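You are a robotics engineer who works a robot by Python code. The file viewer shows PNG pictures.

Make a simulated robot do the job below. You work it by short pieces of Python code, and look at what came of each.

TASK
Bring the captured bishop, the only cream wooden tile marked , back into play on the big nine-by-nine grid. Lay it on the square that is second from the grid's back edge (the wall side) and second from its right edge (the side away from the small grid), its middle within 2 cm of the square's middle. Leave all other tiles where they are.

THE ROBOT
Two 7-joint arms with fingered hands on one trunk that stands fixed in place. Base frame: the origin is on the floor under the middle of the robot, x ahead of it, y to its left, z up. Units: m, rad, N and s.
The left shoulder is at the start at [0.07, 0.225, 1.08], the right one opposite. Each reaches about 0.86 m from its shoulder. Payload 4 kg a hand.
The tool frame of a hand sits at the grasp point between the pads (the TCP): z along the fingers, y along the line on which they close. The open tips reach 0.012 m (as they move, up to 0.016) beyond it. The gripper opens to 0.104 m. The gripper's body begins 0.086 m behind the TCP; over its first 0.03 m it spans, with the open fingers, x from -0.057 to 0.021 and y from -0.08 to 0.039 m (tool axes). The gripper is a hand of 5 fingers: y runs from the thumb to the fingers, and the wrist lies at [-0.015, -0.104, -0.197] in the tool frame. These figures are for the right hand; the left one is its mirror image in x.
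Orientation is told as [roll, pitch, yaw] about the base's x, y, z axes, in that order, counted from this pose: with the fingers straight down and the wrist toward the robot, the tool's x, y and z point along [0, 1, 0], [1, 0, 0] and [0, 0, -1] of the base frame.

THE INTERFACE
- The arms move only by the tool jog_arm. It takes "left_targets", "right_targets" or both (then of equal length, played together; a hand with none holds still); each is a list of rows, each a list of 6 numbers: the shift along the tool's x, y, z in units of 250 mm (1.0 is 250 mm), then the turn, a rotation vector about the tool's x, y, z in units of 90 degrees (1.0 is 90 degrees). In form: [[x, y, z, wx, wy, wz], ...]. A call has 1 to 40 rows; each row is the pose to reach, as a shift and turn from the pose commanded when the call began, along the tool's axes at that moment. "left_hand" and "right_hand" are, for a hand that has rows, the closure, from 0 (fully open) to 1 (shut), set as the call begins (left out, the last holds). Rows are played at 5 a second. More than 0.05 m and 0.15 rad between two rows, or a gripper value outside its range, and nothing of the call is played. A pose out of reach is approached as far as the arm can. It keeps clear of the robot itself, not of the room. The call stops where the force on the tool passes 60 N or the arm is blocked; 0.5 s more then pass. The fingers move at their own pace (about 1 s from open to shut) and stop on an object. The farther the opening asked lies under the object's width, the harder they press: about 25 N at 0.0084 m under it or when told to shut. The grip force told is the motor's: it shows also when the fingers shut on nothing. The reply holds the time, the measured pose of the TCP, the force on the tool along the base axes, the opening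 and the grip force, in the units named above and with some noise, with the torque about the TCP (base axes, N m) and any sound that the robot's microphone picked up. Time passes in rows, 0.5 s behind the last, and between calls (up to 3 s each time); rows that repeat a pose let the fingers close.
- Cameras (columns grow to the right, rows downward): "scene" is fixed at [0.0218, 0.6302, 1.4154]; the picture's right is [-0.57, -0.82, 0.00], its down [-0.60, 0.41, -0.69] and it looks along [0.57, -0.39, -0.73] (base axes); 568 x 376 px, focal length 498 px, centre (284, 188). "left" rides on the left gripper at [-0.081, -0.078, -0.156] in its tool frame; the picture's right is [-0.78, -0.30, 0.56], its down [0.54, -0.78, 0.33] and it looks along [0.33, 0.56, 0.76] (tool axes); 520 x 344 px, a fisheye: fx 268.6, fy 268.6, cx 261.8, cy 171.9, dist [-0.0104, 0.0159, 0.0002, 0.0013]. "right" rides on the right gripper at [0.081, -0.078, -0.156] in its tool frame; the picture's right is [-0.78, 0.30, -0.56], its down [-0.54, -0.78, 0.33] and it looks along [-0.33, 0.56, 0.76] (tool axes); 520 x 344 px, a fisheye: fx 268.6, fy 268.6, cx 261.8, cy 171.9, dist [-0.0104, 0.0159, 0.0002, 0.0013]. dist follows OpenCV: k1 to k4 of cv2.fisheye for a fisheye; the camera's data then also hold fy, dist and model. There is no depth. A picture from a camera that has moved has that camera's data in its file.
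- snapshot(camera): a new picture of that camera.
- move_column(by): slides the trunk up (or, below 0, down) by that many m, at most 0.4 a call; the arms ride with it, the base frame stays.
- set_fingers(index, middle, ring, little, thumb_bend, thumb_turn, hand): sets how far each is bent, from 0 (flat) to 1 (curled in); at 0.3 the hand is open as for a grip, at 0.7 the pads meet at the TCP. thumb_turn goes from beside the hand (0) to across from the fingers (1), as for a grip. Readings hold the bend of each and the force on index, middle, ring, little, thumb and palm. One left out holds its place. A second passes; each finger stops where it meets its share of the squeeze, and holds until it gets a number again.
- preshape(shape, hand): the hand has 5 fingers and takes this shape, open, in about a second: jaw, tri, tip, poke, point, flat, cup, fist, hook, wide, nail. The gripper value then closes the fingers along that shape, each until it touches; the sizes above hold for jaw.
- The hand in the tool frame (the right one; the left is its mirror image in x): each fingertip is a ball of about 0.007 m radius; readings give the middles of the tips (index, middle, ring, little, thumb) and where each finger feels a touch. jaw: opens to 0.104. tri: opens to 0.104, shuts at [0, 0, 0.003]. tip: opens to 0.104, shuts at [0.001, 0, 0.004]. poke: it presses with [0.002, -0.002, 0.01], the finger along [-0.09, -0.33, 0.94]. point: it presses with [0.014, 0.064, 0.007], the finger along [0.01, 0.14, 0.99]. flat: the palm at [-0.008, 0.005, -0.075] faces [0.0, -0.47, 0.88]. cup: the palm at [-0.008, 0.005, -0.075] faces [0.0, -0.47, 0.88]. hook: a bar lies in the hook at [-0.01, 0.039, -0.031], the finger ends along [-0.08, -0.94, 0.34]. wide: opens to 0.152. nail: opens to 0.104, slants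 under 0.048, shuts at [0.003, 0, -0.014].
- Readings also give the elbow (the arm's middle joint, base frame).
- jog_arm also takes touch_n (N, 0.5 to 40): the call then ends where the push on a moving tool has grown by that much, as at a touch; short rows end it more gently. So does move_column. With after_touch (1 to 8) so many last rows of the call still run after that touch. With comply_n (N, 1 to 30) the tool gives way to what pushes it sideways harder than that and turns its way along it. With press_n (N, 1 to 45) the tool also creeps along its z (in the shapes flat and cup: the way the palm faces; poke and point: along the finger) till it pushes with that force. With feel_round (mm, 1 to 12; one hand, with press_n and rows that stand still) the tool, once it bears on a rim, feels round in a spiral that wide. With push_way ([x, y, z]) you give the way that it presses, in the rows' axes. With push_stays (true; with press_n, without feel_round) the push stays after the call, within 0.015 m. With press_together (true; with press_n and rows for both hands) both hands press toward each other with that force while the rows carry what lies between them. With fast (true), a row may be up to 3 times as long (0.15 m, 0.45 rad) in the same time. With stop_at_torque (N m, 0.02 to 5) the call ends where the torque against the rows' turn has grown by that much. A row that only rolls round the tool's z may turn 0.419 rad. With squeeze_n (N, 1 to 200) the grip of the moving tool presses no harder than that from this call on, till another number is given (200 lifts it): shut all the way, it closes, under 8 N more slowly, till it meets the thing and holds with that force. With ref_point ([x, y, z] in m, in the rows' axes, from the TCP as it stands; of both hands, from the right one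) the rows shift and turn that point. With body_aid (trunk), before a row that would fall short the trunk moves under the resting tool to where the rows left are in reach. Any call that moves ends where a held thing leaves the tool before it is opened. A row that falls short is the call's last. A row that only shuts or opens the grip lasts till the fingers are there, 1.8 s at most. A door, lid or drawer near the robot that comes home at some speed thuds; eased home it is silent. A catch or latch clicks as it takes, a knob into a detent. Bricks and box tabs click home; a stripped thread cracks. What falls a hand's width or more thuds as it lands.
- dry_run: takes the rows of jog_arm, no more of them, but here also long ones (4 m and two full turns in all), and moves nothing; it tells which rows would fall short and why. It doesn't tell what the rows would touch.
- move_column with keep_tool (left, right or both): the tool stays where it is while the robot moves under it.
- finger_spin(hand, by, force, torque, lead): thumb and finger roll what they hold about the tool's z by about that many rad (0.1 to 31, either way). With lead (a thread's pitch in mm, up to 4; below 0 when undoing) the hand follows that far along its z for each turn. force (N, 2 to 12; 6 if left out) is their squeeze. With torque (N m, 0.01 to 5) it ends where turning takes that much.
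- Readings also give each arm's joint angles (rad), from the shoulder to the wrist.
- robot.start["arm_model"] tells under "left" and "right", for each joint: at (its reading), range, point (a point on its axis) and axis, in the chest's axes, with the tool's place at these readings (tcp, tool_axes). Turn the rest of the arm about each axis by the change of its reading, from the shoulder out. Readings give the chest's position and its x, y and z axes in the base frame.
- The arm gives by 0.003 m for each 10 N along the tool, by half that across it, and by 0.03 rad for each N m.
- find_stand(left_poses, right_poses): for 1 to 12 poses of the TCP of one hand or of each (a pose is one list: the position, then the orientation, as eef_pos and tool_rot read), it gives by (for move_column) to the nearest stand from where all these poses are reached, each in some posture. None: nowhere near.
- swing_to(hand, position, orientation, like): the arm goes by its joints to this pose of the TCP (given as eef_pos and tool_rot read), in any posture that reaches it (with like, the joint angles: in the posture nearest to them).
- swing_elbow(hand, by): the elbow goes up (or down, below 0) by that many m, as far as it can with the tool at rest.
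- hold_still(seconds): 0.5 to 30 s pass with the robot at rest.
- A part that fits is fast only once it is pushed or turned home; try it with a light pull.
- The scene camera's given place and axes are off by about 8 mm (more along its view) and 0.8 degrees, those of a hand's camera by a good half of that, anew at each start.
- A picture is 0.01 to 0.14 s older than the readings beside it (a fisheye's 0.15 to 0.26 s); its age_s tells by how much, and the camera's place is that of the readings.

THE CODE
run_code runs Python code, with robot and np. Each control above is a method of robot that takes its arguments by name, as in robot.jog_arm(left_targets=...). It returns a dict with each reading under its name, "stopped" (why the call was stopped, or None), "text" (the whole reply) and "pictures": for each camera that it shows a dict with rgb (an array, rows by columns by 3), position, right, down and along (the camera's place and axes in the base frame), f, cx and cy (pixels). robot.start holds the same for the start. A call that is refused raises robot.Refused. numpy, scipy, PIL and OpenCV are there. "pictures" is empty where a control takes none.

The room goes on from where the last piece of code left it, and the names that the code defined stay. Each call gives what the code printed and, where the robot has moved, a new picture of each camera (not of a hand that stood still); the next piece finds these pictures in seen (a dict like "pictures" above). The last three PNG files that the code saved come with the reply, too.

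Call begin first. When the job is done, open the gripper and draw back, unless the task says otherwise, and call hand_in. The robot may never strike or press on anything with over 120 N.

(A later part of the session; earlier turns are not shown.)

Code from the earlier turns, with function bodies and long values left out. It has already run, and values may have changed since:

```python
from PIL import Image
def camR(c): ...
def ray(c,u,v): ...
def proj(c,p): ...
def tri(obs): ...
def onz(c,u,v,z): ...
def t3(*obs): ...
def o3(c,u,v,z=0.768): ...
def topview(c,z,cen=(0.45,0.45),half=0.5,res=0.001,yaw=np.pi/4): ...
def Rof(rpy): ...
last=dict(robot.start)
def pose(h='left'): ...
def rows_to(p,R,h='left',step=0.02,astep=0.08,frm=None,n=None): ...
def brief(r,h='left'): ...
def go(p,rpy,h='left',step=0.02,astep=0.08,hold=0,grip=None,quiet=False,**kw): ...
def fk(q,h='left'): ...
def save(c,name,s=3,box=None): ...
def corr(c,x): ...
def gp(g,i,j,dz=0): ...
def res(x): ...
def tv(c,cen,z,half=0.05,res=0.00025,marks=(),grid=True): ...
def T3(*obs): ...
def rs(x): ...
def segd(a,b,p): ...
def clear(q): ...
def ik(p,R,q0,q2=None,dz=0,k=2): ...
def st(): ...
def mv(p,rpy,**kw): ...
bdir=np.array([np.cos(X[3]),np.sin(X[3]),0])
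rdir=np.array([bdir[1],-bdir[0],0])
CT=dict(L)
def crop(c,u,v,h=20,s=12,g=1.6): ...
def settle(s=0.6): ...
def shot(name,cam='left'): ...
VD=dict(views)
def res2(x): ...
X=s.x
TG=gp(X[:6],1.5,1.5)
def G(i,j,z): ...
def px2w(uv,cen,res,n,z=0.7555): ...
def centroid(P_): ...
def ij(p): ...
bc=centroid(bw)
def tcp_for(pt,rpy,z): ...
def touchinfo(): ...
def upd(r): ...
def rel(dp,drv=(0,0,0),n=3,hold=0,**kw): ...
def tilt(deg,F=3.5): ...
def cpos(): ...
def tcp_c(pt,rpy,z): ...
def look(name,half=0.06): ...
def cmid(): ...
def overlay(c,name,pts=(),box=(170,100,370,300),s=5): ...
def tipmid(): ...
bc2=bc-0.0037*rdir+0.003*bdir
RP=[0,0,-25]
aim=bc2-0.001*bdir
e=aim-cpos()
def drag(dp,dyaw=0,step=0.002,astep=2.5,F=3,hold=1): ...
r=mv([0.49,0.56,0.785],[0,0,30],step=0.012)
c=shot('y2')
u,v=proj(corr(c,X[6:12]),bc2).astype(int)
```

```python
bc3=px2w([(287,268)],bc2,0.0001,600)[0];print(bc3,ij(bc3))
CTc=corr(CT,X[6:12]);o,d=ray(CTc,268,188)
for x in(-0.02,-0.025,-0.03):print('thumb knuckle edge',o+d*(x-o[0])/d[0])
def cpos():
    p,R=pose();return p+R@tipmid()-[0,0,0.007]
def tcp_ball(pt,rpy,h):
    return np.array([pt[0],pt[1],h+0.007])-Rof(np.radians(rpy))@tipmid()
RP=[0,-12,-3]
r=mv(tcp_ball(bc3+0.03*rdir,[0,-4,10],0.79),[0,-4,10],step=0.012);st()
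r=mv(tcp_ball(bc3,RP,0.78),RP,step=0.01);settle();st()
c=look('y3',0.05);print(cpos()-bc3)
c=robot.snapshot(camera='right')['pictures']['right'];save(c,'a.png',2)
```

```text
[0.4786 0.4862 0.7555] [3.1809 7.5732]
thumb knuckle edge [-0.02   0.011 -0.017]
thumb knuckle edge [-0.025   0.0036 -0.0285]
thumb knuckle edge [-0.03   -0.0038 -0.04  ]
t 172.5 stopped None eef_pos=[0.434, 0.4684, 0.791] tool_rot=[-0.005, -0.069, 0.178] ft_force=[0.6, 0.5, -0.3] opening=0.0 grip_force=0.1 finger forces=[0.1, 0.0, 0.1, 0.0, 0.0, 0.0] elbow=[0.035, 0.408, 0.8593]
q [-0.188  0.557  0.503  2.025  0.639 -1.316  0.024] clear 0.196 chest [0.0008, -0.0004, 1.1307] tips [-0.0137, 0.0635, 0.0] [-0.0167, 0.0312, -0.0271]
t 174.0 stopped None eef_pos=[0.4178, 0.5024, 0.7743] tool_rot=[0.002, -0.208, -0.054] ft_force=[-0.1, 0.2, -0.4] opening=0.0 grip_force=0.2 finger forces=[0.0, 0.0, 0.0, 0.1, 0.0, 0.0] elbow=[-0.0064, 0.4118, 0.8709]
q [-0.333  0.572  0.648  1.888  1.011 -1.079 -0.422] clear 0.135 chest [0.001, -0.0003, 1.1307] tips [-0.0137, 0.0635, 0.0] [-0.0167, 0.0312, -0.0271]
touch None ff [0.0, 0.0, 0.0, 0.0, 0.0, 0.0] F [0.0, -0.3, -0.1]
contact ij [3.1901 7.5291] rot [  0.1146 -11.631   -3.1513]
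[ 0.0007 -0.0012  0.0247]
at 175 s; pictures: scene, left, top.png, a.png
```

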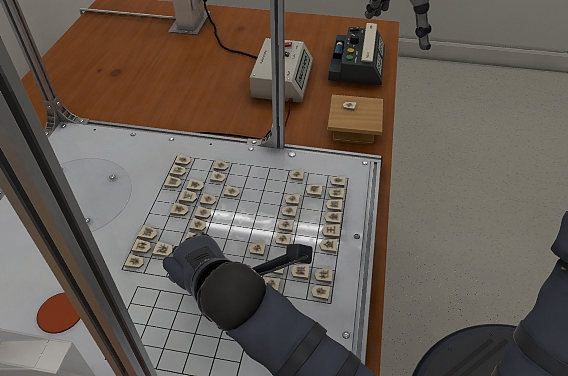

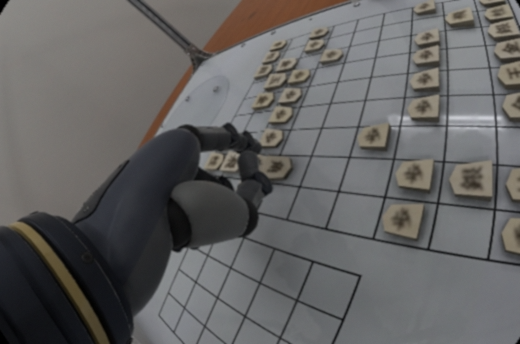

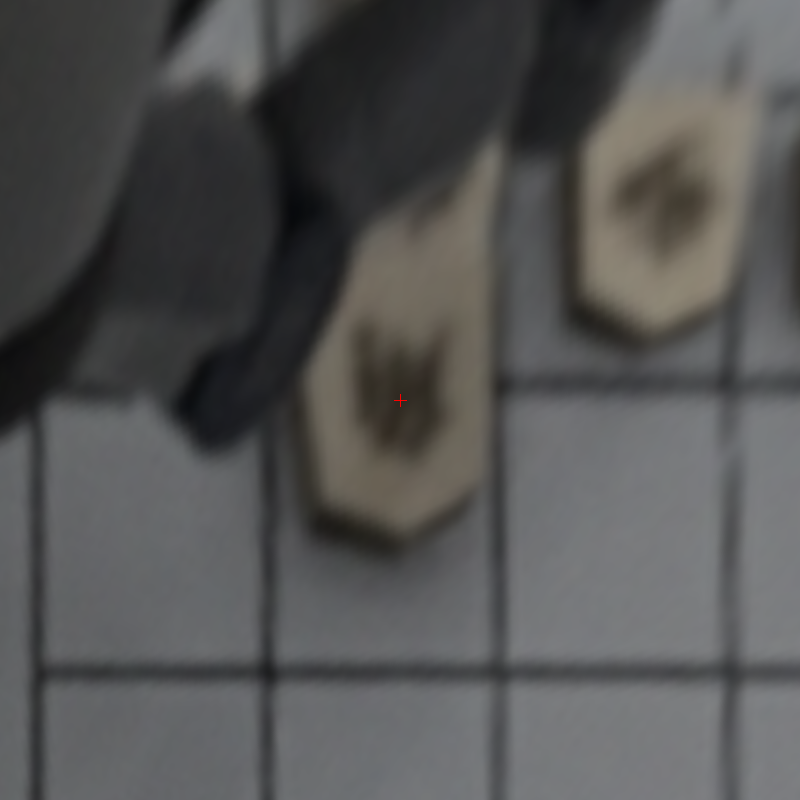

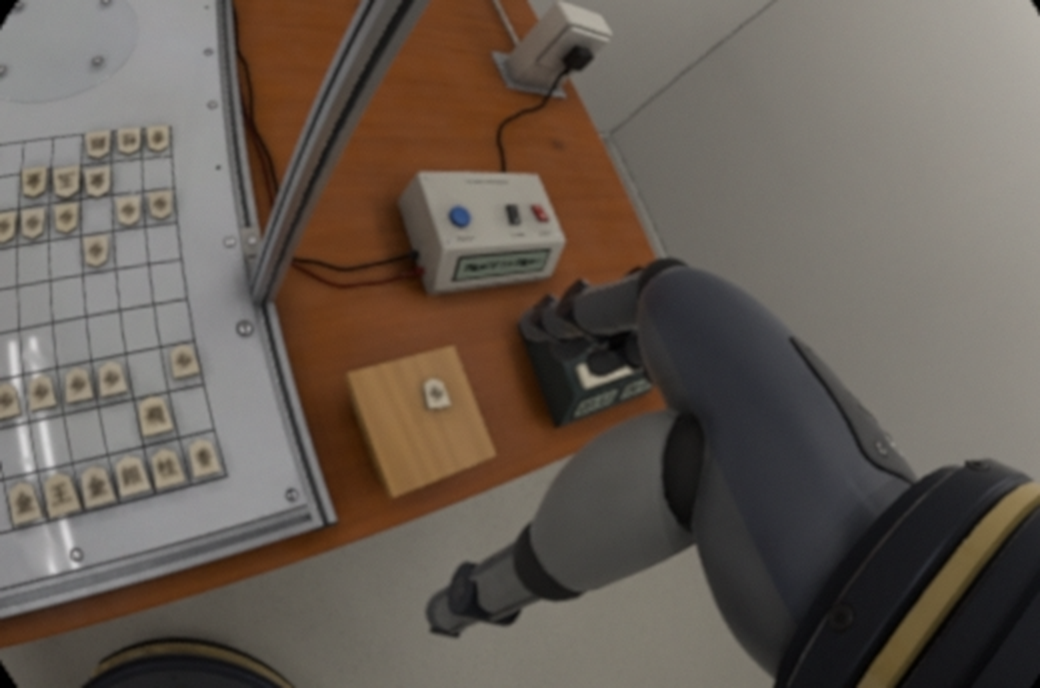

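```python
def down(): return list(map(float,pose()[1].T@np.array([0,0,-1.])))
def drag(dp,dyaw=0,step=0.002,astep=2.5,F=3,hold=1,quiet=False):
    n=int(max(1,np.ceil(max(np.linalg.norm(dp)/step,abs(dyaw)/astep))))
    r=rel(dp,(0,0,dyaw),n=n,hold=hold,press_n=F,push_way=down(),ref_point=list(map(float,tipmid())))
    if not quiet: brief(r);touchinfo()
    return r
r=mv(tcp_ball(bc3,RP,0.762),RP,step=0.004);settle();print(cpos()-bc3)
r=rel([0,0,0],n=1,hold=7,press_n=3,push_way=down());brief(r);touchinfo();print(cpos()-bc3,last['left_fingertips'][0])
r=drag(-0.007*bdir);settle(1.0);print(last.get('left_mean force'))
c=look('y4',0.05);print(last['left_fingertips'][0])
```

```text
t 176.5 stopped None eef_pos=[0.417, 0.5039, 0.7557] tool_rot=[0.005, -0.216, -0.056] ft_force=[-0.1, -0.1, -0.8] opening=0.0 grip_force=0.1 finger forces=[0.1, 0.0, 0.0, 0.0, 0.1, 0.0] elbow=[-0.0045, 0.4078, 0.8635]
[-0.0005  0.0006  0.0069]
t 179.2 stopped None eef_pos=[0.4175, 0.5032, 0.7484] tool_rot=[0.003, -0.219, -0.054] ft_force=[0.9, 0.2, 1.5] opening=0.0 grip_force=0.1 finger forces=[1.7, 0.1, 0.0, 0.0, 0.1, 0.0] elbow=[-0.0064, 0.4042, 0.8624]
touch [[-0.0134, 0.0636, 0.0053], None, None, None, None] ff [1.7, 0.1, 0.0, 0.0, 0.1, 0.0] F [0.9, 0.2, 1.5]
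[0.0007 0.0004 0.0007] [-0.0133, 0.0643, -0.0009]
t 180.4 stopped None eef_pos=[0.4133, 0.4986, 0.7481] tool_rot=[0.003, -0.221, -0.054] ft_force=[0.3, 0.2, 3.7] opening=0.0 grip_force=0.0 finger forces=[3.1, 0.0, 0.0, 0.0, 0.1, 0.1] elbow=[-0.0113, 0.4011, 0.8628]
touch [[-0.0139, 0.0618, 0.0043], None, None, None, None] ff [3.1, 0.0, 0.0, 0.0, 0.1, 0.1] F [0.3, 0.2, 3.7]
[-0.04, -0.02, 2.97]
touch [[-0.0124, 0.0621, 0.0056], None, None, None, None] ff [3.2, 0.1, 0.0, 0.0, 0.1, 0.0] F [-0.2, -0.5, 2.7]
contact ij [3.3618 7.5887] rot [  0.1719 -12.7197  -3.1513]
[-0.0135, 0.0628, 0.0005]
at 182 s; pictures: scene, left, top.png
```

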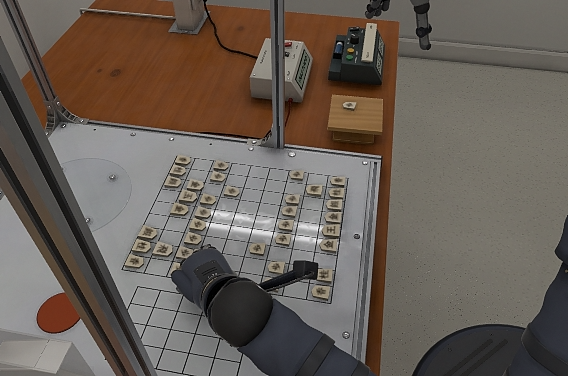

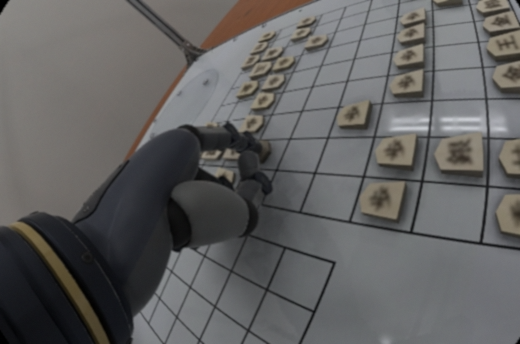

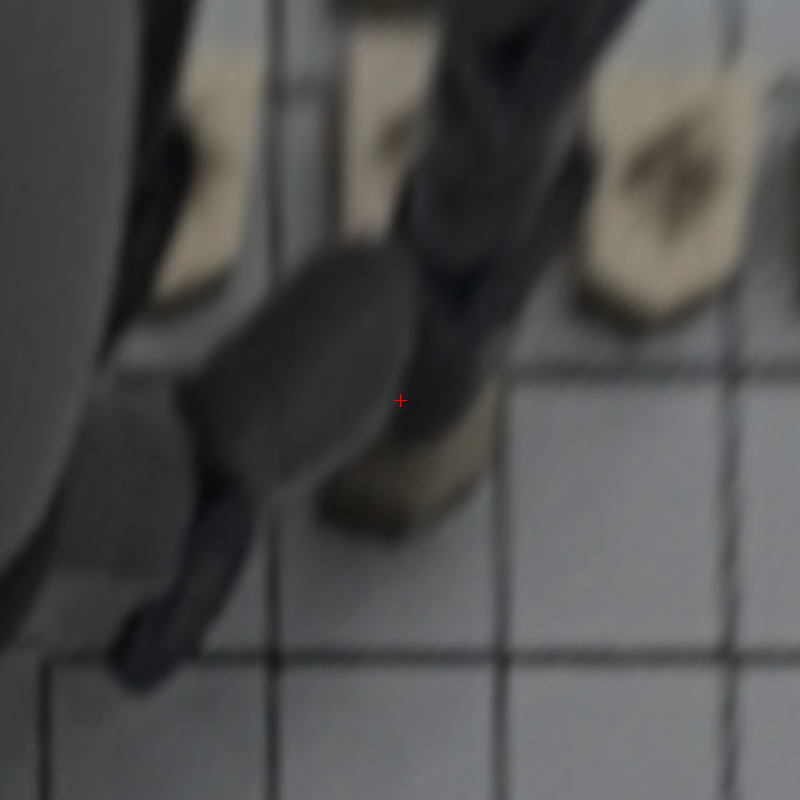

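```python
r=rel([0,0,0],n=1,hold=5,press_n=7,push_way=down());brief(r);touchinfo();print(last.get('left_mean force'),last['left_fingertips'][0])
r=drag(-0.005*rdir,F=7,hold=0,step=0.0025);print(last['left_fingertips'][0],last['left_moment'])
settle(0.5);print(last.get('left_mean force'))
settle(0.5);print(last.get('left_mean force'))
c=look('y5',0.05);print(last.get('left_mean force'),last['left_fingertips'][0])
```

```text
t 183.5 stopped None eef_pos=[0.4129, 0.4972, 0.7451] tool_rot=[0.005, -0.233, -0.054] ft_force=[-0.8, 0.3, 6.7] opening=0.0 grip_force=0.0 finger forces=[6.6, 0.0, 0.1, 0.0, 0.1, 0.0] elbow=[-0.012, 0.3993, 0.8615]
touch [[-0.0128, 0.0627, 0.0041], None, None, None, None] ff [6.6, 0.0, 0.1, 0.0, 0.1, 0.0] F [-0.8, 0.3, 6.7]
[-0.69, 0.3, 5.14] [-0.0139, 0.0645, -0.0005]
t 184.4 stopped None eef_pos=[0.4106, 0.5014, 0.7451] tool_rot=[0.005, -0.232, -0.056] ft_force=[0.6, -0.6, 5.9] opening=0.0 grip_force=0.0 finger forces=[5.9, 0.0, 0.0, 0.0, 0.0, 0.0] elbow=[-0.0169, 0.3989, 0.8622]
touch [[-0.0139, 0.063, 0.0038], None, None, None, None] ff [5.9, 0.0, 0.0, 0.0, 0.0, 0.0] F [0.6, -0.6, 5.9]
[-0.0145, 0.0634, -0.0006] [-0.14, -0.39, -0.04]
[0.23, -0.15, 6.65]
[-0.17, -0.78, 6.99]
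touch [[-0.0133, 0.0605, 0.0049], None, None, None, None] ff [7.0, 0.1, 0.0, 0.1, 0.0, 0.0] F [0.7, -1.1, 7.3]
contact ij [3.3806 7.7675] rot [  0.2865 -13.2926  -3.094 ]
[0.4, -0.34, 7.43] [-0.0134, 0.0624, -0.0011]
at 186 s; pictures: scene, left, top.png
```

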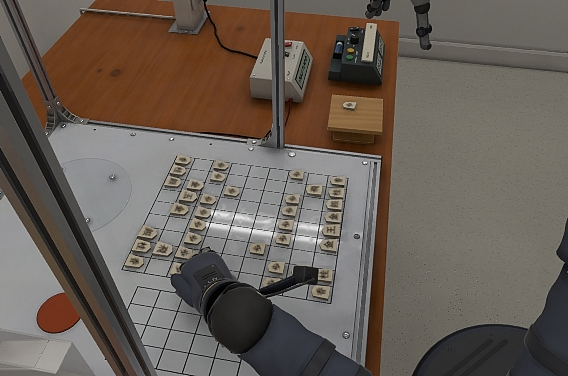

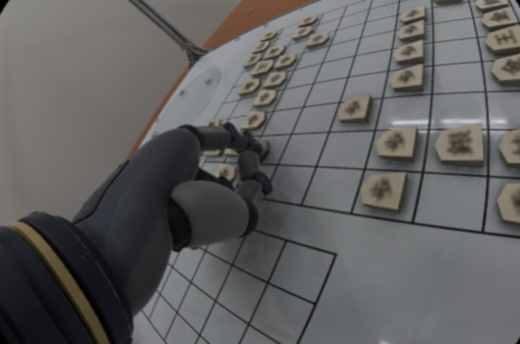

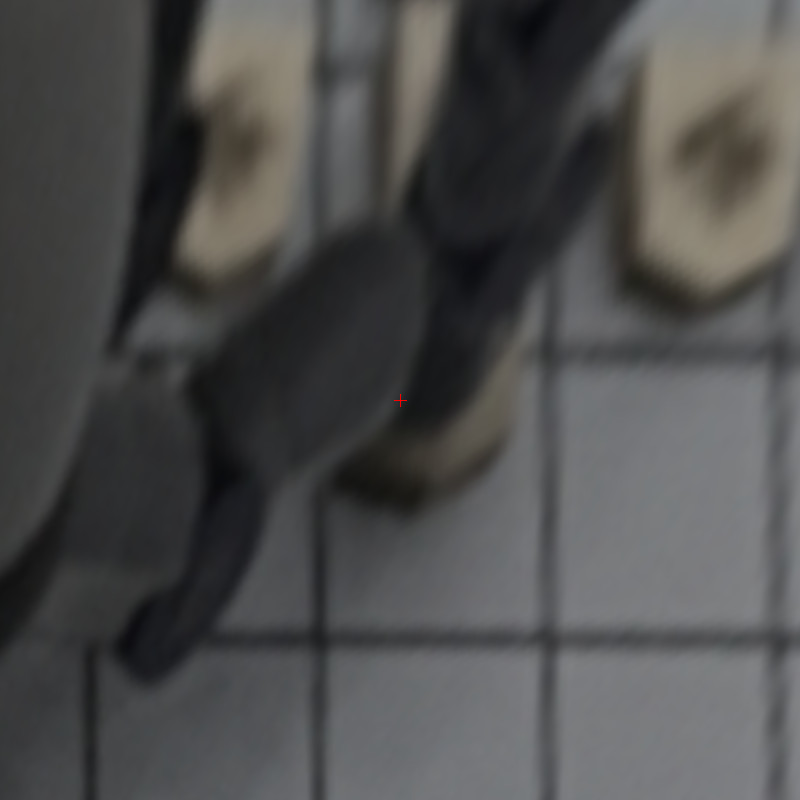

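```python
r=rel([0,0,0.008],n=4);r=rel([0,0,0.03],n=3);settle();brief(last)
r=mv([0.46,0.42,0.82],[0,0,10],step=0.015);st()
r=upd(robot.preshape(shape='jaw',hand='left'));settle(0.8)
r=upd(robot.set_fingers(index=0.42,middle=0.42,ring=0.95,little=0.95,thumb_bend=0.2,thumb_turn=0.55,hand='left'));settle(2.5)
print(last['left_fingertips'],last['left_bend'])
def tipmid(): return (np.array(last['left_fingertips'][0])+np.array(last['left_fingertips'][1]))/2
r=mv(tcp_ball(G(4.5,4.7,0),[0,0,10],0.785),[0,0,10],step=0.012)
c=shot('z1');print(last['left_fingertips'],last['left_bend']);save(c,'a.png',2)
Image.fromarray(tv(c,bc3,0.7565,half=0.05,res=0.000125,marks=[bc3])).save('top.png')
```

```text
t 188.9 stopped None eef_pos=[0.4098, 0.5025, 0.7801] tool_rot=[0.005, -0.217, -0.054] ft_force=[0.0, -0.7, 0.0] opening=0.0 grip_force=0.1 finger forces=[0.0, 0.0, 0.1, 0.0, 0.0, 0.0] elbow=[-0.014, 0.4105, 0.8738]
t 190.8 stopped None eef_pos=[0.4615, 0.4209, 0.8187] tool_rot=[0.001, 0.0, 0.176] ft_force=[0.0, 0.1, 0.1] opening=0.0 grip_force=0.1 finger forces=[0.0, 0.1, 0.1, 0.1, 0.0, 0.0] elbow=[0.0838, 0.4256, 0.8666]
q [-0.024  0.635  0.302  2.07   0.576 -1.489  0.225] clear 0.217 chest [0.0002, -0.0003, 1.1312] tips [-0.0142, 0.0619, -0.0001] [-0.0167, 0.0312, -0.0271]
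[[-0.0054, 0.0439, 0.0036], [0.0108, 0.0444, 0.0039], [0.0243, -0.0177, -0.0501], [0.0322, -0.0191, -0.0406], [-0.0657, -0.0653, -0.0201]] [0.42, 0.42, 0.93, 0.87, 0.26, 0.55]
t 197.5 stopped None eef_pos=[0.4589, 0.3794, 0.7963] tool_rot=[0.001, 0.0, 0.175] ft_force=[-0.3, 0.2, 0.3] opening=0.1107 grip_force=0.0 finger forces=[0.1, 0.1, 0.0, 0.1, 0.1, 0.0] elbow=[0.08, 0.4063, 0.8534]
[[-0.0054, 0.0439, 0.0036], [0.0108, 0.0444, 0.0039], [0.0241, -0.0142, -0.0545], [0.0347, -0.0148, -0.059], [-0.0657, -0.0653, -0.0201]] [0.42, 0.42, 0.95, 0.95, 0.26, 0.55]
at 198 s; pictures: scene, left, a.png, top.png
```

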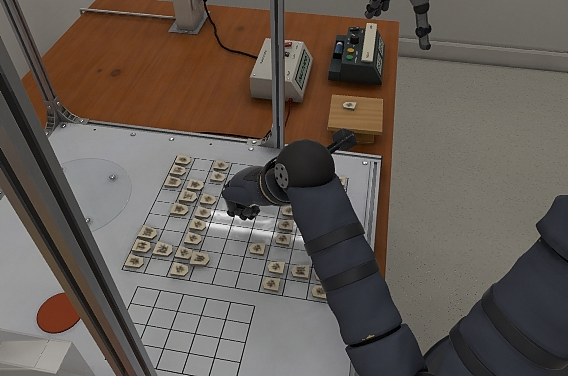

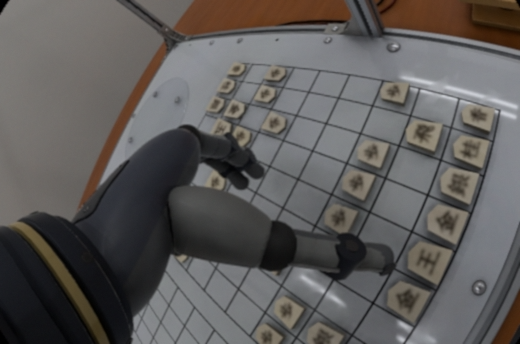

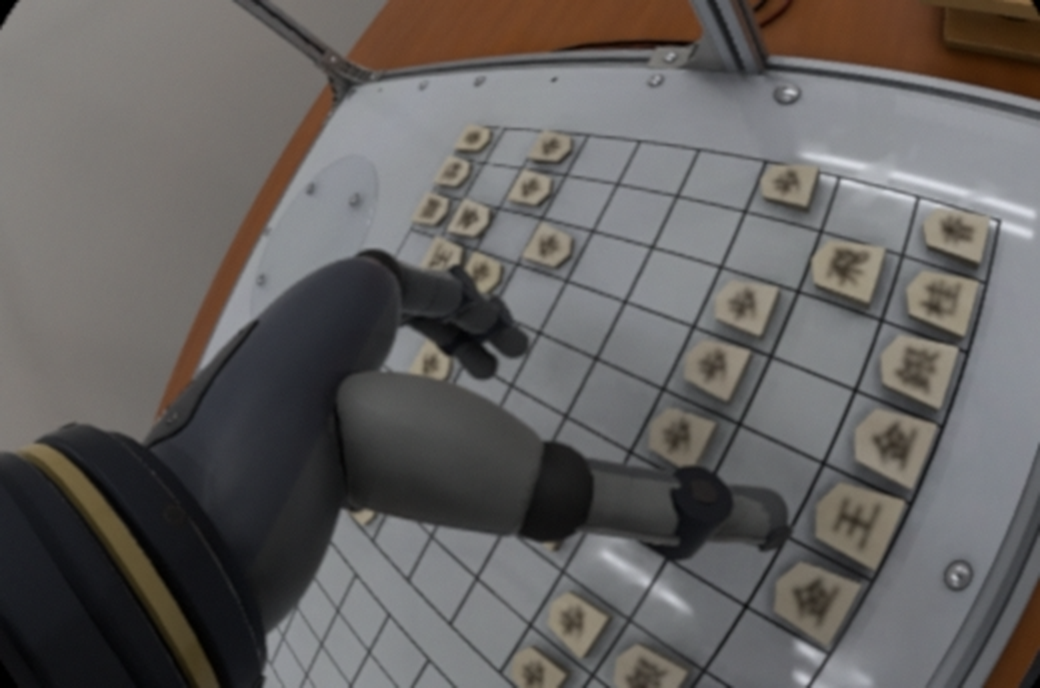

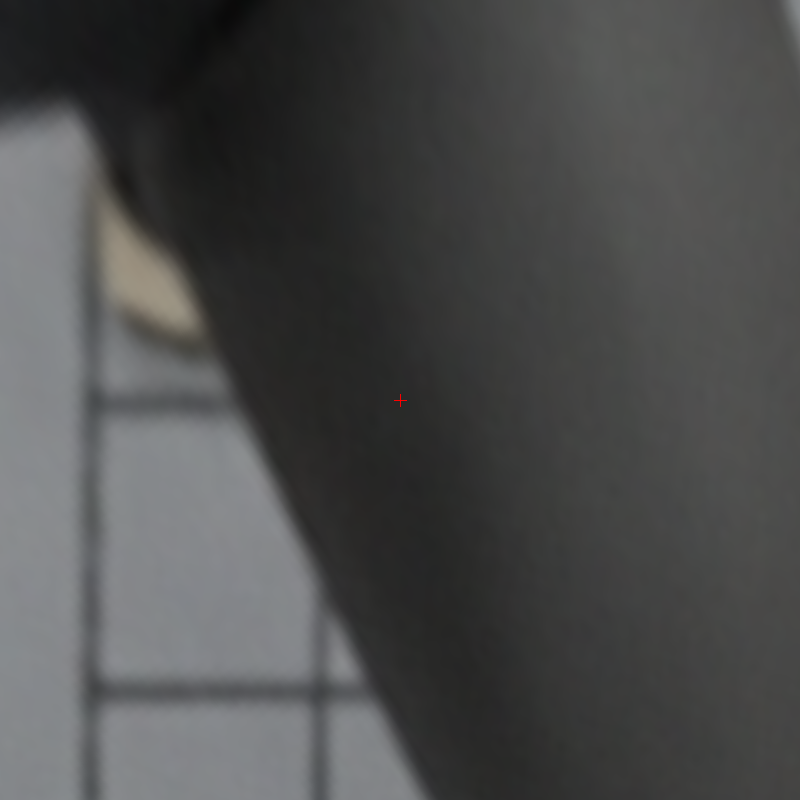

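```python
RP=[0,0,10]
r=mv(tcp_ball(G(4.5,4.7,0),RP,0.757),RP,step=0.005,touch_n=3);settle();print(cpos())
r=rel([0,0,0],n=1,hold=7,press_n=2,push_way=down());brief(r);touchinfo();print(cpos(),last['left_fingertips'][:2])
settle();touchinfo();print(cpos(),last['left_fingertips'][:2],last['left_eef_pos'])
r=rel([0,0,0],n=1,hold=5,press_n=5,push_way=down());brief(r);touchinfo();print(cpos(),last['left_fingertips'][:2])
r=rel([0,0,0.02],n=5);settle();brief(last);print(last['left_fingertips'][:2])
```

```text
t 199.8 stopped None eef_pos=[0.4608, 0.3784, 0.7695] tool_rot=[0.001, 0.0, 0.175] ft_force=[0.3, -0.6, 0.6] opening=0.1107 grip_force=0.1 finger forces=[0.0, 0.0, 0.0, 0.0, 0.1, 0.0] elbow=[0.0684, 0.3993, 0.85]
[0.5039 0.3888 0.7583]
t 202.2 stopped None eef_pos=[0.4608, 0.3785, 0.7626] tool_rot=[0.001, -0.002, 0.175] ft_force=[-0.8, -0.3, 0.1] opening=0.1107 grip_force=0.4 finger forces=[0.0, 1.1, 0.0, 0.1, 0.1, 0.0] elbow=[0.0662, 0.3954, 0.8471]
touch [None, [0.0085, 0.0439, 0.0113], None, None, None] ff [0.0, 1.1, 0.0, 0.1, 0.1, 0.0] F [-0.8, -0.3, 0.1]
[0.5033 0.3887 0.7516] [[-0.0054, 0.0439, 0.0036], [0.0106, 0.0433, 0.0045]]
touch None ff [0.1, 0.0, 0.0, 0.1, 0.0, 0.0] F [-0.5, -0.4, 0.1]
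[0.5034 0.3904 0.7516] [[-0.0054, 0.0439, 0.0036], [0.0117, 0.0434, 0.0025]] [0.461, 0.3797, 0.7616]
t 204.5 stopped None eef_pos=[0.461, 0.3797, 0.7619] tool_rot=[0.003, -0.01, 0.178] ft_force=[-0.6, 0.4, 5.3] opening=0.1107 grip_force=2.4 finger forces=[0.1, 4.9, 0.0, 0.0, 0.0, 0.0] elbow=[0.0652, 0.394, 0.8459]
touch [None, [0.0092, 0.0439, 0.0113], None, None, None] ff [0.1, 4.9, 0.0, 0.0, 0.0, 0.0] F [-0.6, 0.4, 5.3]
[0.5034 0.3899 0.752 ] [[-0.0054, 0.0439, 0.0036], [0.0105, 0.0431, 0.003]]
t 206.4 stopped None eef_pos=[0.4609, 0.3782, 0.7799] tool_rot=[0.0, 0.002, 0.175] ft_force=[-0.1, -0.3, 0.5] opening=0.1107 grip_force=0.1 finger forces=[0.1, 0.0, 0.0, 0.0, 0.1, 0.0] elbow=[0.0708, 0.3979, 0.8524]
[[-0.0054, 0.0439, 0.0036], [0.0121, 0.0441, 0.0042]]
at 206 s; pictures: scene, left
```

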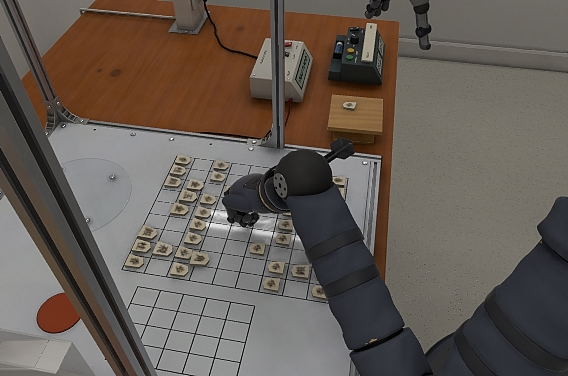

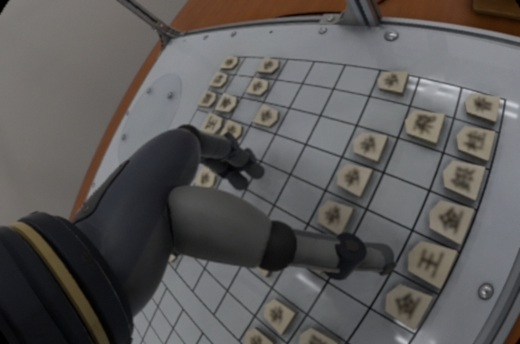

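```python
TM=np.array([0.0027,0.0439,0.0039])
def tipmid(): return TM
ZB=0.7516  # cpos z when the tips touch the board
def look(name,half=0.06,cen=None,z=0.757,extra=()):
    c=shot(name);touchinfo();cp=cpos();p,R=pose();print('contact ij',ij(cp),'h',round(cp[2]-ZB,4),'rot',np.degrees(last['left_tool_rot']))
    global LC;LC=(cp if cen is None else np.array(cen),half/400,z)
    Image.fromarray(tv(c,LC[0],z,half=half,res=half/400,marks=[p+R@np.array(last['left_fingertips'][k]) for k in(0,1)]+[TG]+list(extra))).save('top.png');return c
RP=[2.5,0,50]
r=mv(tcp_ball(G(2.6,7.7,0),RP,0.785),RP,step=0.012);st()
c=look('z2',0.05,cen=bc3)
```

```text
t 208.7 stopped None eef_pos=[0.4654, 0.4706, 0.7947] tool_rot=[0.042, -0.002, 0.868] ft_force=[0.3, 0.7, -0.3] opening=0.1107 grip_force=0.0 finger forces=[0.0, 0.0, 0.0, 0.0, 0.0, 0.0] elbow=[0.1177, 0.3826, 0.8439]
q [ 0.103  0.485  0.225  1.96   0.024 -1.674  0.679] clear 0.251 chest [0.0002, 0.0003, 1.132] tips [-0.0054, 0.0439, 0.0036] [-0.0669, -0.065, -0.0198]
touch None ff [0.0, 0.0, 0.0, 0.1, 0.0, 0.1] F [0.3, 0.4, -1.1]
contact ij [2.5663 7.7351] h 0.0325 rot [ 2.3491 -0.1719 49.6181]
at 209 s; pictures: scene, left, top.png
```

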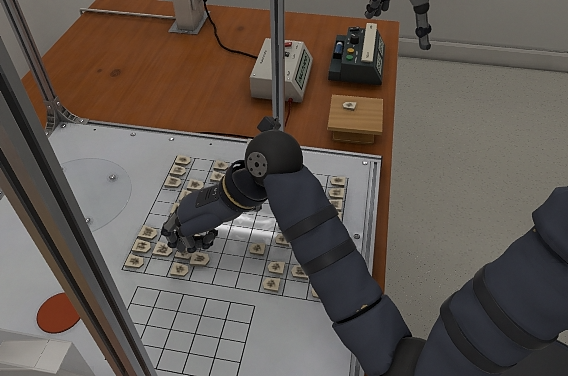

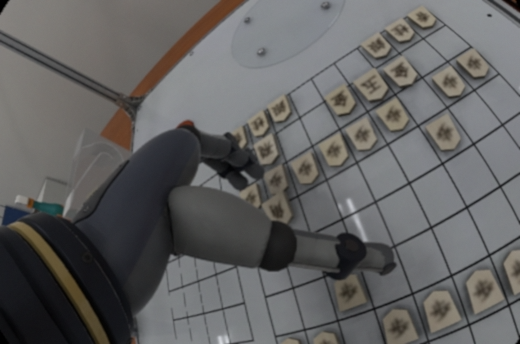

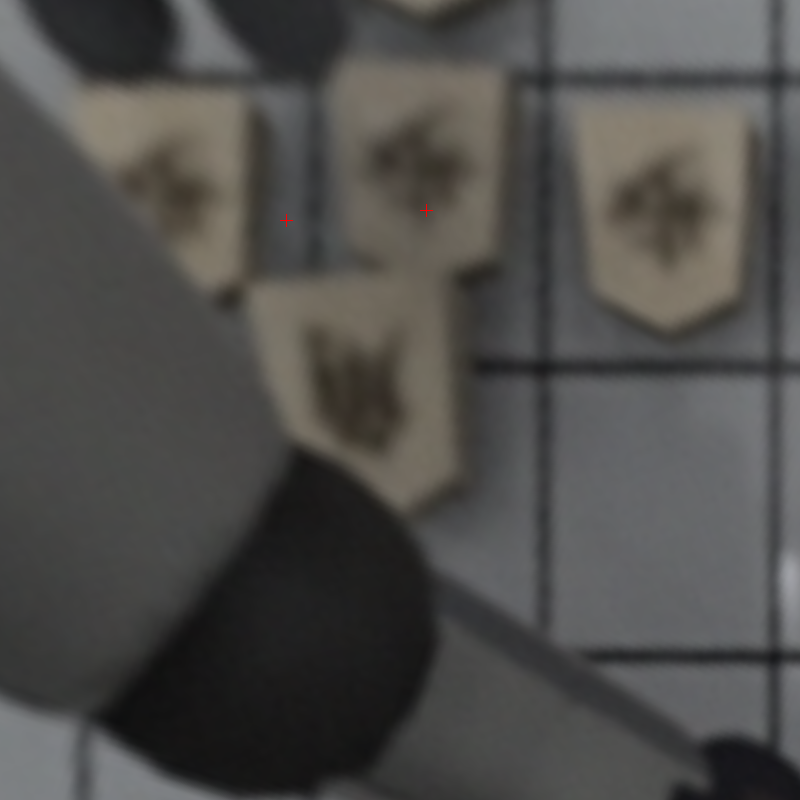

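```python
def servo(pt,h,tol=0.0008,tolz=0.0006,it=6,gain=0.8):
    tgt=np.array([pt[0],pt[1],ZB+h])
    for k in range(it):
        e=tgt-cpos()
        if np.linalg.norm(e[:2])<tol and abs(e[2])<tolz:break
        d=e*gain;rel(d,n=max(2,int(np.ceil(np.linalg.norm(d)/0.004))));settle(0.5)
        print(np.round((tgt-cpos())*1000,1),end=' ')
    print();touchinfo()
base=px2w([(355,287)],bc3,0.000125,800)[0];print(ij(base))
nrm=-(bdir*np.cos(np.radians(5.5))-rdir*np.sin(np.radians(5.5)))
pt=base-0.0085*nrm
servo(pt,0.012,tol=0.0012,tolz=0.001)
servo(pt,0.0068,tol=0.0015,gain=0.6)
c=look('z3',0.05,cen=bc3)
```

```text
[2.8031 7.7612]
[-0.4  0.3 -4.4] [0.7 1.3 1.6] [0.1 1.7 0.3] [ 0.  -0.7 -1.3] [-1.2  0.2 -0.2] 
touch None ff [0.0, 0.0, 0.0, 0.0, 0.1, 0.1] F [-0.7, -0.3, 0.1]
[-0.3 -0.  -2.3] [-0.8 -1.1 -2.1] [ 0.2  0.4 -1. ] [ 0.4 -0.6 -1.9] [1.4 1.3 0.9] [-1.7 -1.6  0.1] 
touch None ff [0.1, 0.0, 0.0, 0.0, 0.0, 0.0] F [0.3, 0.5, -0.6]
touch None ff [0.0, 0.0, 0.0, 0.0, 0.0, 0.0] F [0.0, -0.5, -0.1]
contact ij [2.5155 7.7898] h 0.0065 rot [ 2.4064 -0.1146 49.6181]
at 223 s; pictures: scene, left, top.png
```

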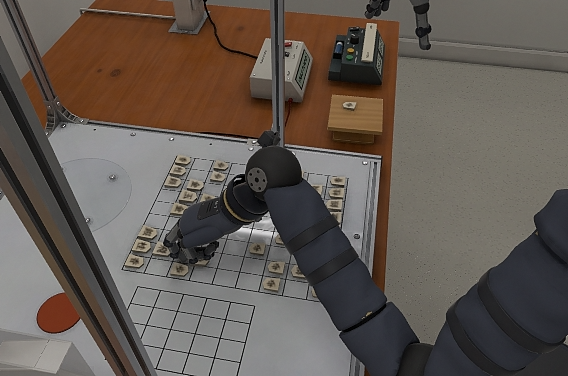

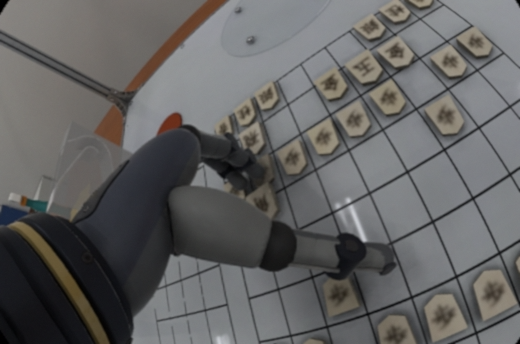

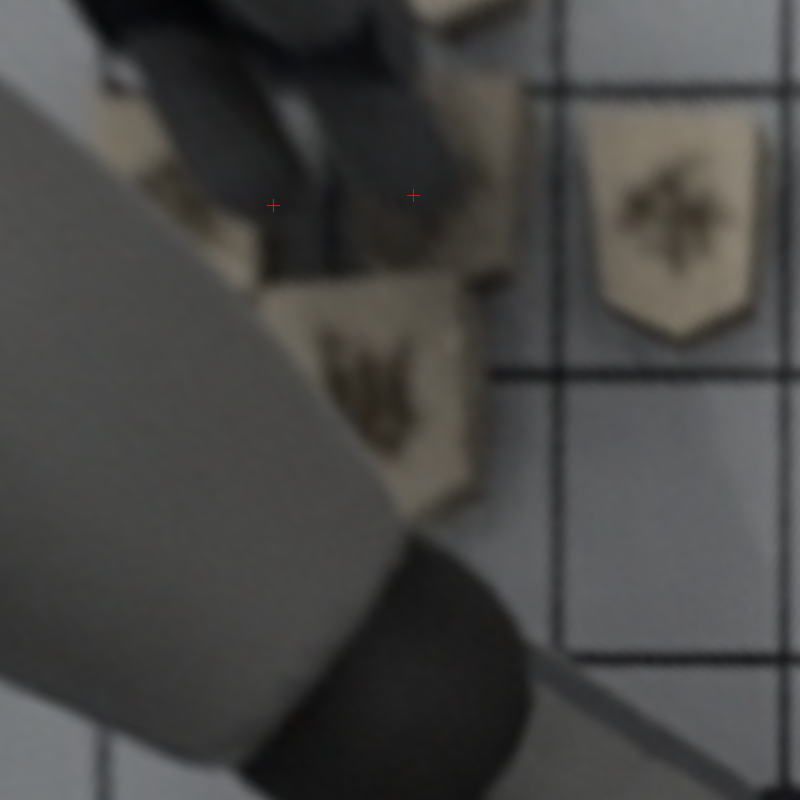

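```python
r=rel(0.003*rdir+0.003*nrm,n=3);brief(r);print(cpos()[2]-ZB)
r=rel(0.013*nrm+[0,0,min(0,ZB+0.0062-cpos()[2])],n=8);brief(r)
c=look('z4',0.05,cen=bc3)
```

```text
t 224.0 stopped None eef_pos=[0.4637, 0.4682, 0.7693] tool_rot=[0.042, -0.004, 0.866] ft_force=[0.5, 0.4, 0.2] opening=0.1107 grip_force=0.0 finger forces=[0.0, 0.1, 0.0, 0.0, 0.0, 0.0] elbow=[0.1087, 0.3725, 0.8413]
0.0070924357549652095
t 225.9 stopped None eef_pos=[0.4564, 0.4566, 0.767] tool_rot=[0.042, -0.004, 0.866] ft_force=[-0.5, 0.4, 0.2] opening=0.1107 grip_force=0.0 finger forces=[0.0, 0.0, 0.0, 0.0, 0.0, 0.0] elbow=[0.1005, 0.3676, 0.8367]
touch None ff [0.0, 0.0, 0.0, 0.0, 0.0, 0.1] F [0.0, 0.5, -0.1]
contact ij [2.9973 7.6148] h 0.0045 rot [ 2.4064 -0.1146 49.6181]
at 226 s; pictures: scene, left, top.png
```

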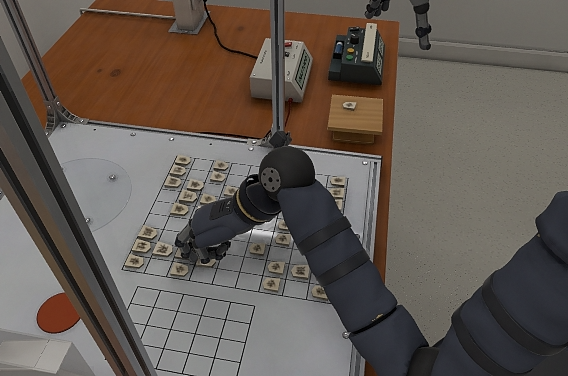

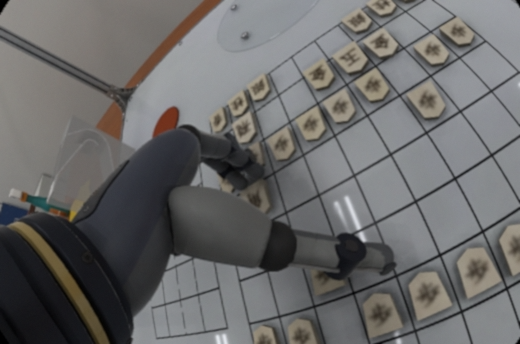

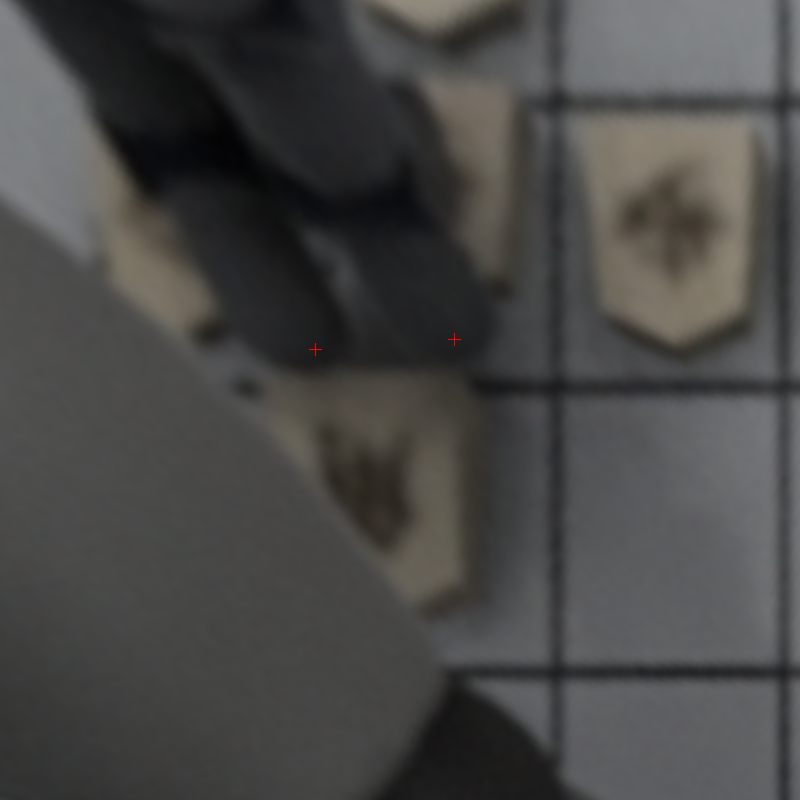

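```python
r=rel(0.029*nrm-0.001*rdir+[0,0,-0.001],n=15);brief(r)
c=look('z5',0.05)
r=rel(-0.003*nrm,n=2);r=rel([0,0,0.025],n=4);settle()
r=mv(tcp_ball(G(4.0,8.6,0),[2.5,0,0],0.785),[2.5,0,0],step=0.012);st()
Image.open('top.png').save('a.png')
c=look('z6',0.06,cen=G(4,7.5,0))
```

```text
t 229.7 stopped None eef_pos=[0.4361, 0.4332, 0.7672] tool_rot=[0.043, -0.004, 0.868] ft_force=[-0.2, -0.2, 0.0] opening=0.1107 grip_force=0.0 finger forces=[0.1, 0.1, 0.0, 0.0, 0.1, 0.0] elbow=[0.0791, 0.3575, 0.8325]
touch None ff [0.1, 0.1, 0.0, 0.1, 0.0, 0.1] F [-0.9, -0.1, 0.0]
contact ij [3.824  7.5389] h 0.0045 rot [ 2.4064  0.     49.6754]
t 235.6 stopped None eef_pos=[0.3907, 0.4869, 0.7953] tool_rot=[0.049, 0.001, 0.01] ft_force=[-0.6, -0.8, 1.1] opening=0.1107 grip_force=0.1 finger forces=[0.1, 0.0, 0.0, 0.1, 0.0, 0.1] elbow=[-0.0029, 0.4391, 0.8887]
q [-0.354  0.677  0.606  2.044  0.853 -1.312 -0.122] clear 0.164 chest [-0.0011, -0.0009, 1.1288] tips [-0.0054, 0.0439, 0.0036] [-0.0655, -0.0643, -0.0205]
touch None ff [0.0, 0.1, 0.0, 0.0, 0.1, 0.0] F [-0.1, 0.3, 0.1]
contact ij [3.9393 8.6967] h 0.0326 rot [2.8648 0.1719 0.2292]
at 236 s; pictures: scene, left, a.png, top.png
```

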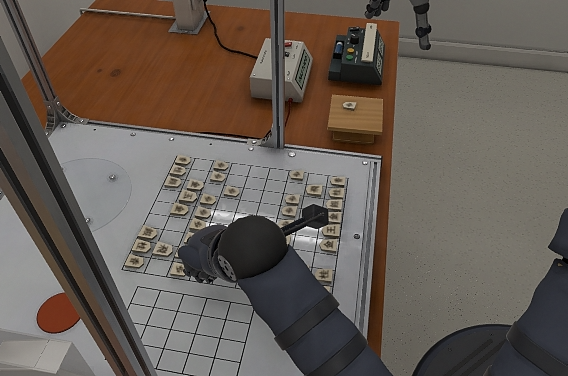

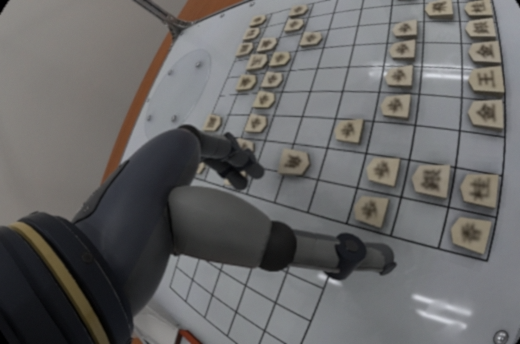

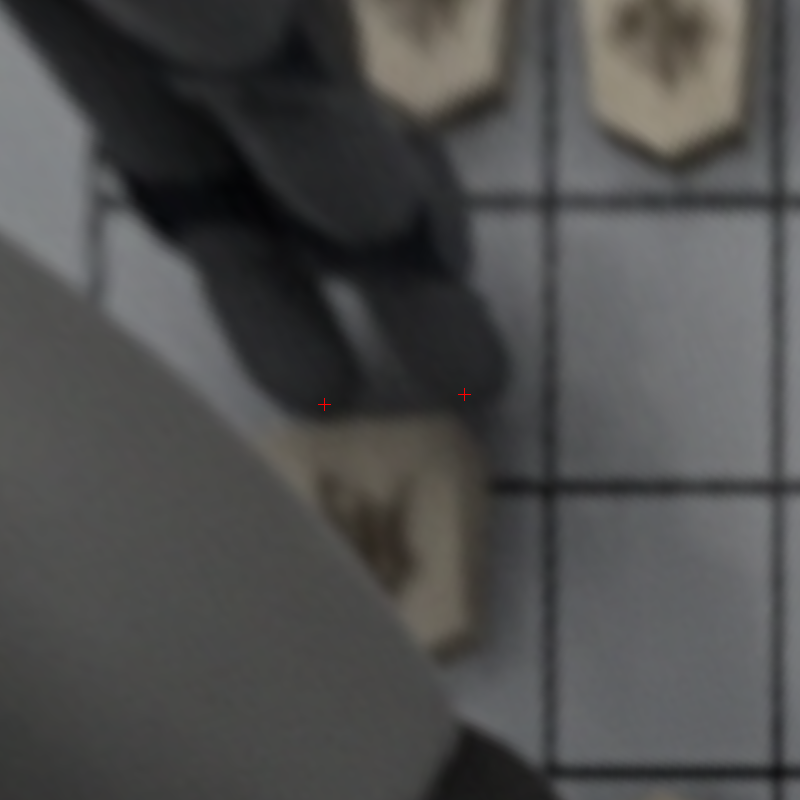

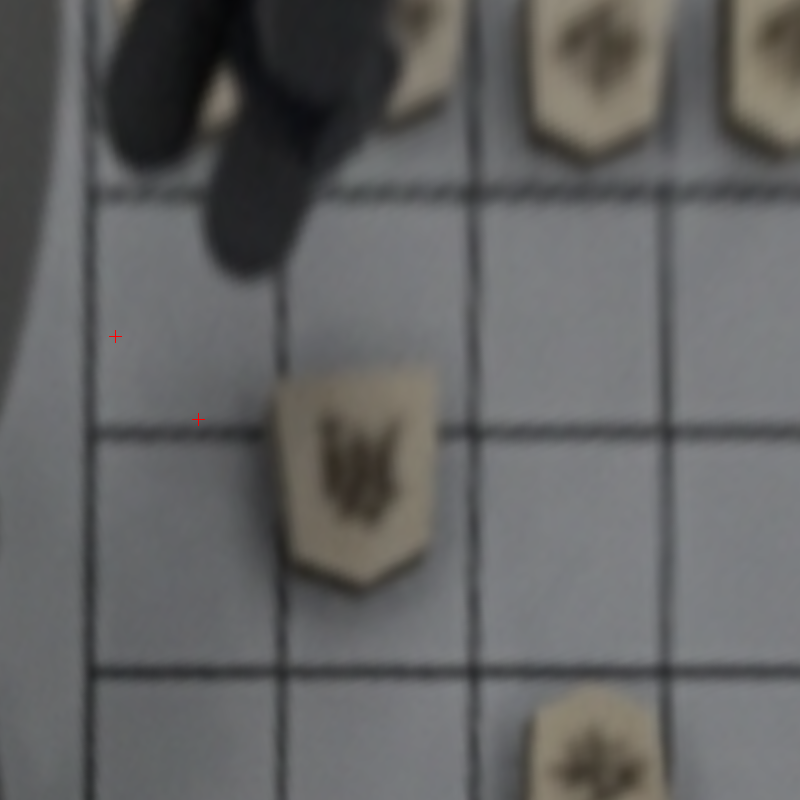

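```python
bc4=px2w([(358,472)],G(4,7.5,0),0.00015,800)[0];print(ij(bc4))
r=upd(robot.move_column(by=0.07,keep_tool='left'));brief(r)
r=upd(robot.swing_elbow(hand='left',by=-0.05));settle();st()
pt=bc4-0.026*rdir
r=mv(tcp_ball(pt,[2.5,0,-25],0.78),[2.5,0,-25],step=0.012);st()
RP=[2.5,0,-48]
r=mv(tcp_ball(pt,RP,0.775),RP,step=0.012);settle();st()
c=look('z7',0.05,cen=bc4)
```

```text
[4.2995 7.7018]
t 237.8 stopped None eef_pos=[0.391, 0.4863, 0.7948] tool_rot=[0.05, 0.004, 0.004] ft_force=[0.2, 0.1, 0.5] opening=0.1107 grip_force=0.0 finger forces=[0.0, 0.1, 0.0, 0.0, 0.0, 0.1] elbow=[-0.0099, 0.4192, 0.9426]
q [-0.209  0.377  0.639  1.916  0.684 -1.326 -0.438] clear 0.17 chest [-0.0004, 0.0, 1.1995] tips [-0.0054, 0.0439, 0.0036] [-0.0655, -0.0643, -0.0205]
t 241.0 stopped None eef_pos=[0.3865, 0.4939, 0.7902] tool_rot=[0.039, -0.004, -0.436] ft_force=[0.4, 0.8, -0.5] opening=0.1107 grip_force=0.0 finger forces=[0.0, 0.0, 0.0, 0.0, 0.1, 0.1] elbow=[0.025, 0.4011, 0.9251]
q [-0.218  0.529  0.634  1.737  1.049 -1.379 -0.885] clear 0.125 chest [-0.0004, 0.0001, 1.1994] tips [-0.0054, 0.0439, 0.0036] [-0.0655, -0.0643, -0.0205]
t 242.6 stopped None eef_pos=[0.3953, 0.5085, 0.7871] tool_rot=[0.04, -0.003, -0.833] ft_force=[-0.4, 0.4, -0.7] opening=0.1107 grip_force=0.1 finger forces=[0.0, 0.0, 0.0, 0.0, 0.1, 0.0] elbow=[0.0593, 0.442, 0.9519]
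q [-0.11   0.684  0.527  1.491  1.262 -1.503 -1.278] clear 0.101 chest [-0.0004, 0.0, 1.1994] tips [-0.0054, 0.0439, 0.0036] [-0.0655, -0.0643, -0.0205]
touch None ff [0.0, 0.0, 0.0, 0.0, 0.0, 0.0] F [0.2, -0.2, 0.6]
contact ij [4.317  8.5931] h 0.0245 rot [  2.2345  -0.1146 -47.5555]
at 244 s; pictures: scene, right, left, top.png
```

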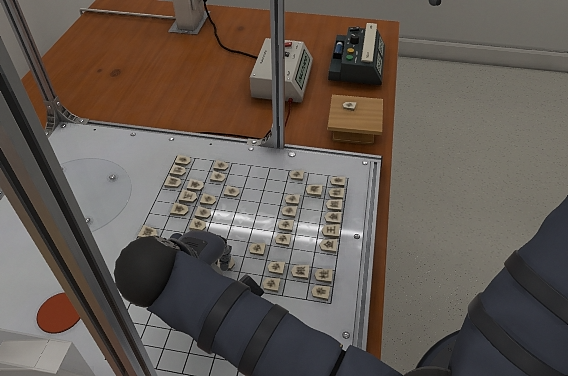

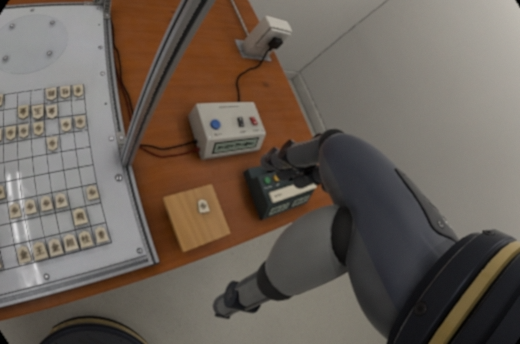

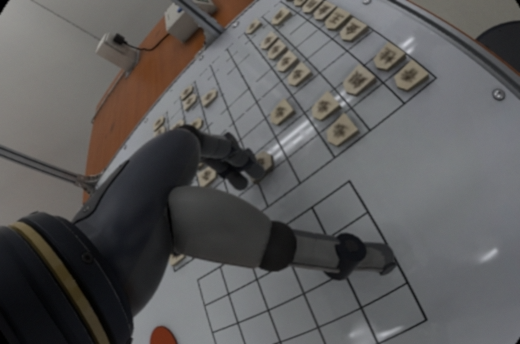

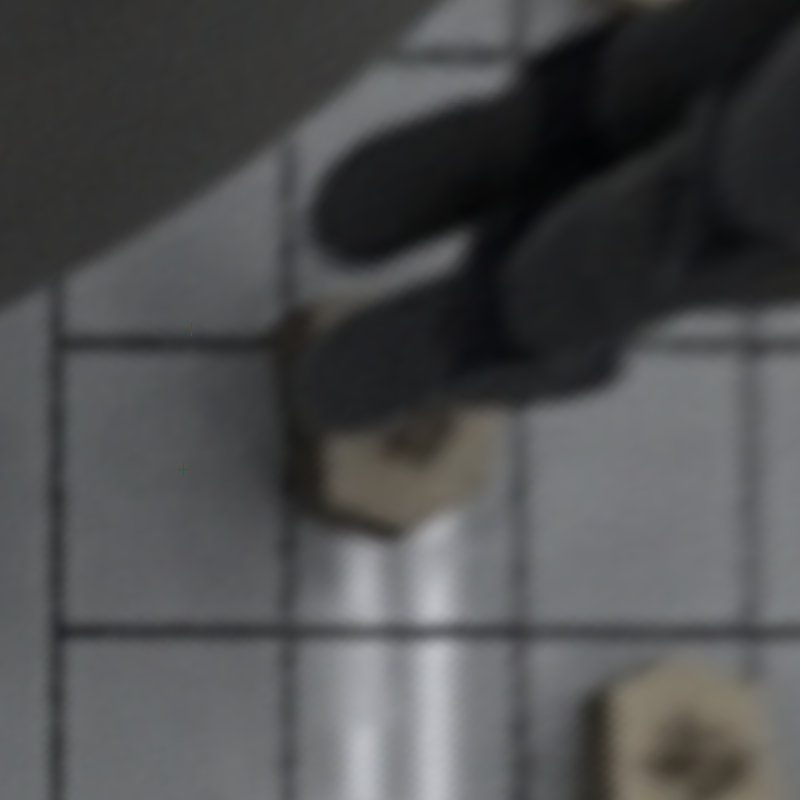

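```python
def toh(h,tol=0.001):
    for k in range(5):
        e=ZB+h-cpos()[2]
        if abs(e)<tol:break
        d=e*0.8 if e<0 else e
        rel([0,0,d],n=max(2,int(np.ceil(abs(d)/0.003))),touch_n=4);settle(0.5)
    print('h',cpos()[2]-ZB,ij(cpos()),last['left_ft_force'])
def pushto(i,j,h=0.0028,dyaw=0,step=0.003):
    d=G(i,j,ZB+h)-cpos();d[2]=np.clip(d[2],-0.001,0.002)
    n=int(max(2,np.ceil(np.linalg.norm(d)/step)))
    r=rel(d,(0,0,dyaw),n=n,ref_point=list(map(float,TM)));settle(0.5);brief(last)
    return r
toh(0.003)
r=pushto(4.33,7.4)
c=look('z8',0.05);st()
```

```text
h 0.0038895762991176808 [4.3628 8.4388] [-0.9, -0.1, 0.5]
t 252.6 stopped None eef_pos=[0.4216, 0.4857, 0.7662] tool_rot=[0.041, -0.004, -0.839] ft_force=[-0.7, -0.7, 0.1] opening=0.1107 grip_force=0.0 finger forces=[0.1, 0.0, 0.0, 0.0, 0.0, 0.0] elbow=[0.0762, 0.4312, 0.9431]
touch None ff [0.0, 0.0, 0.1, 0.0, 0.1, 0.0] F [0.5, -0.3, 0.5]
contact ij [4.2538 7.4368] h 0.004 rot [  2.3491  -0.2292 -48.0712]
q [-0.042  0.653  0.433  1.449  1.215 -1.45  -1.274] clear 0.127 chest [-0.0003, 0.0, 1.1994] tips [-0.0054, 0.0439, 0.0036] [-0.0655, -0.0643, -0.0205]
at 253 s; pictures: scene, left, top.png
```

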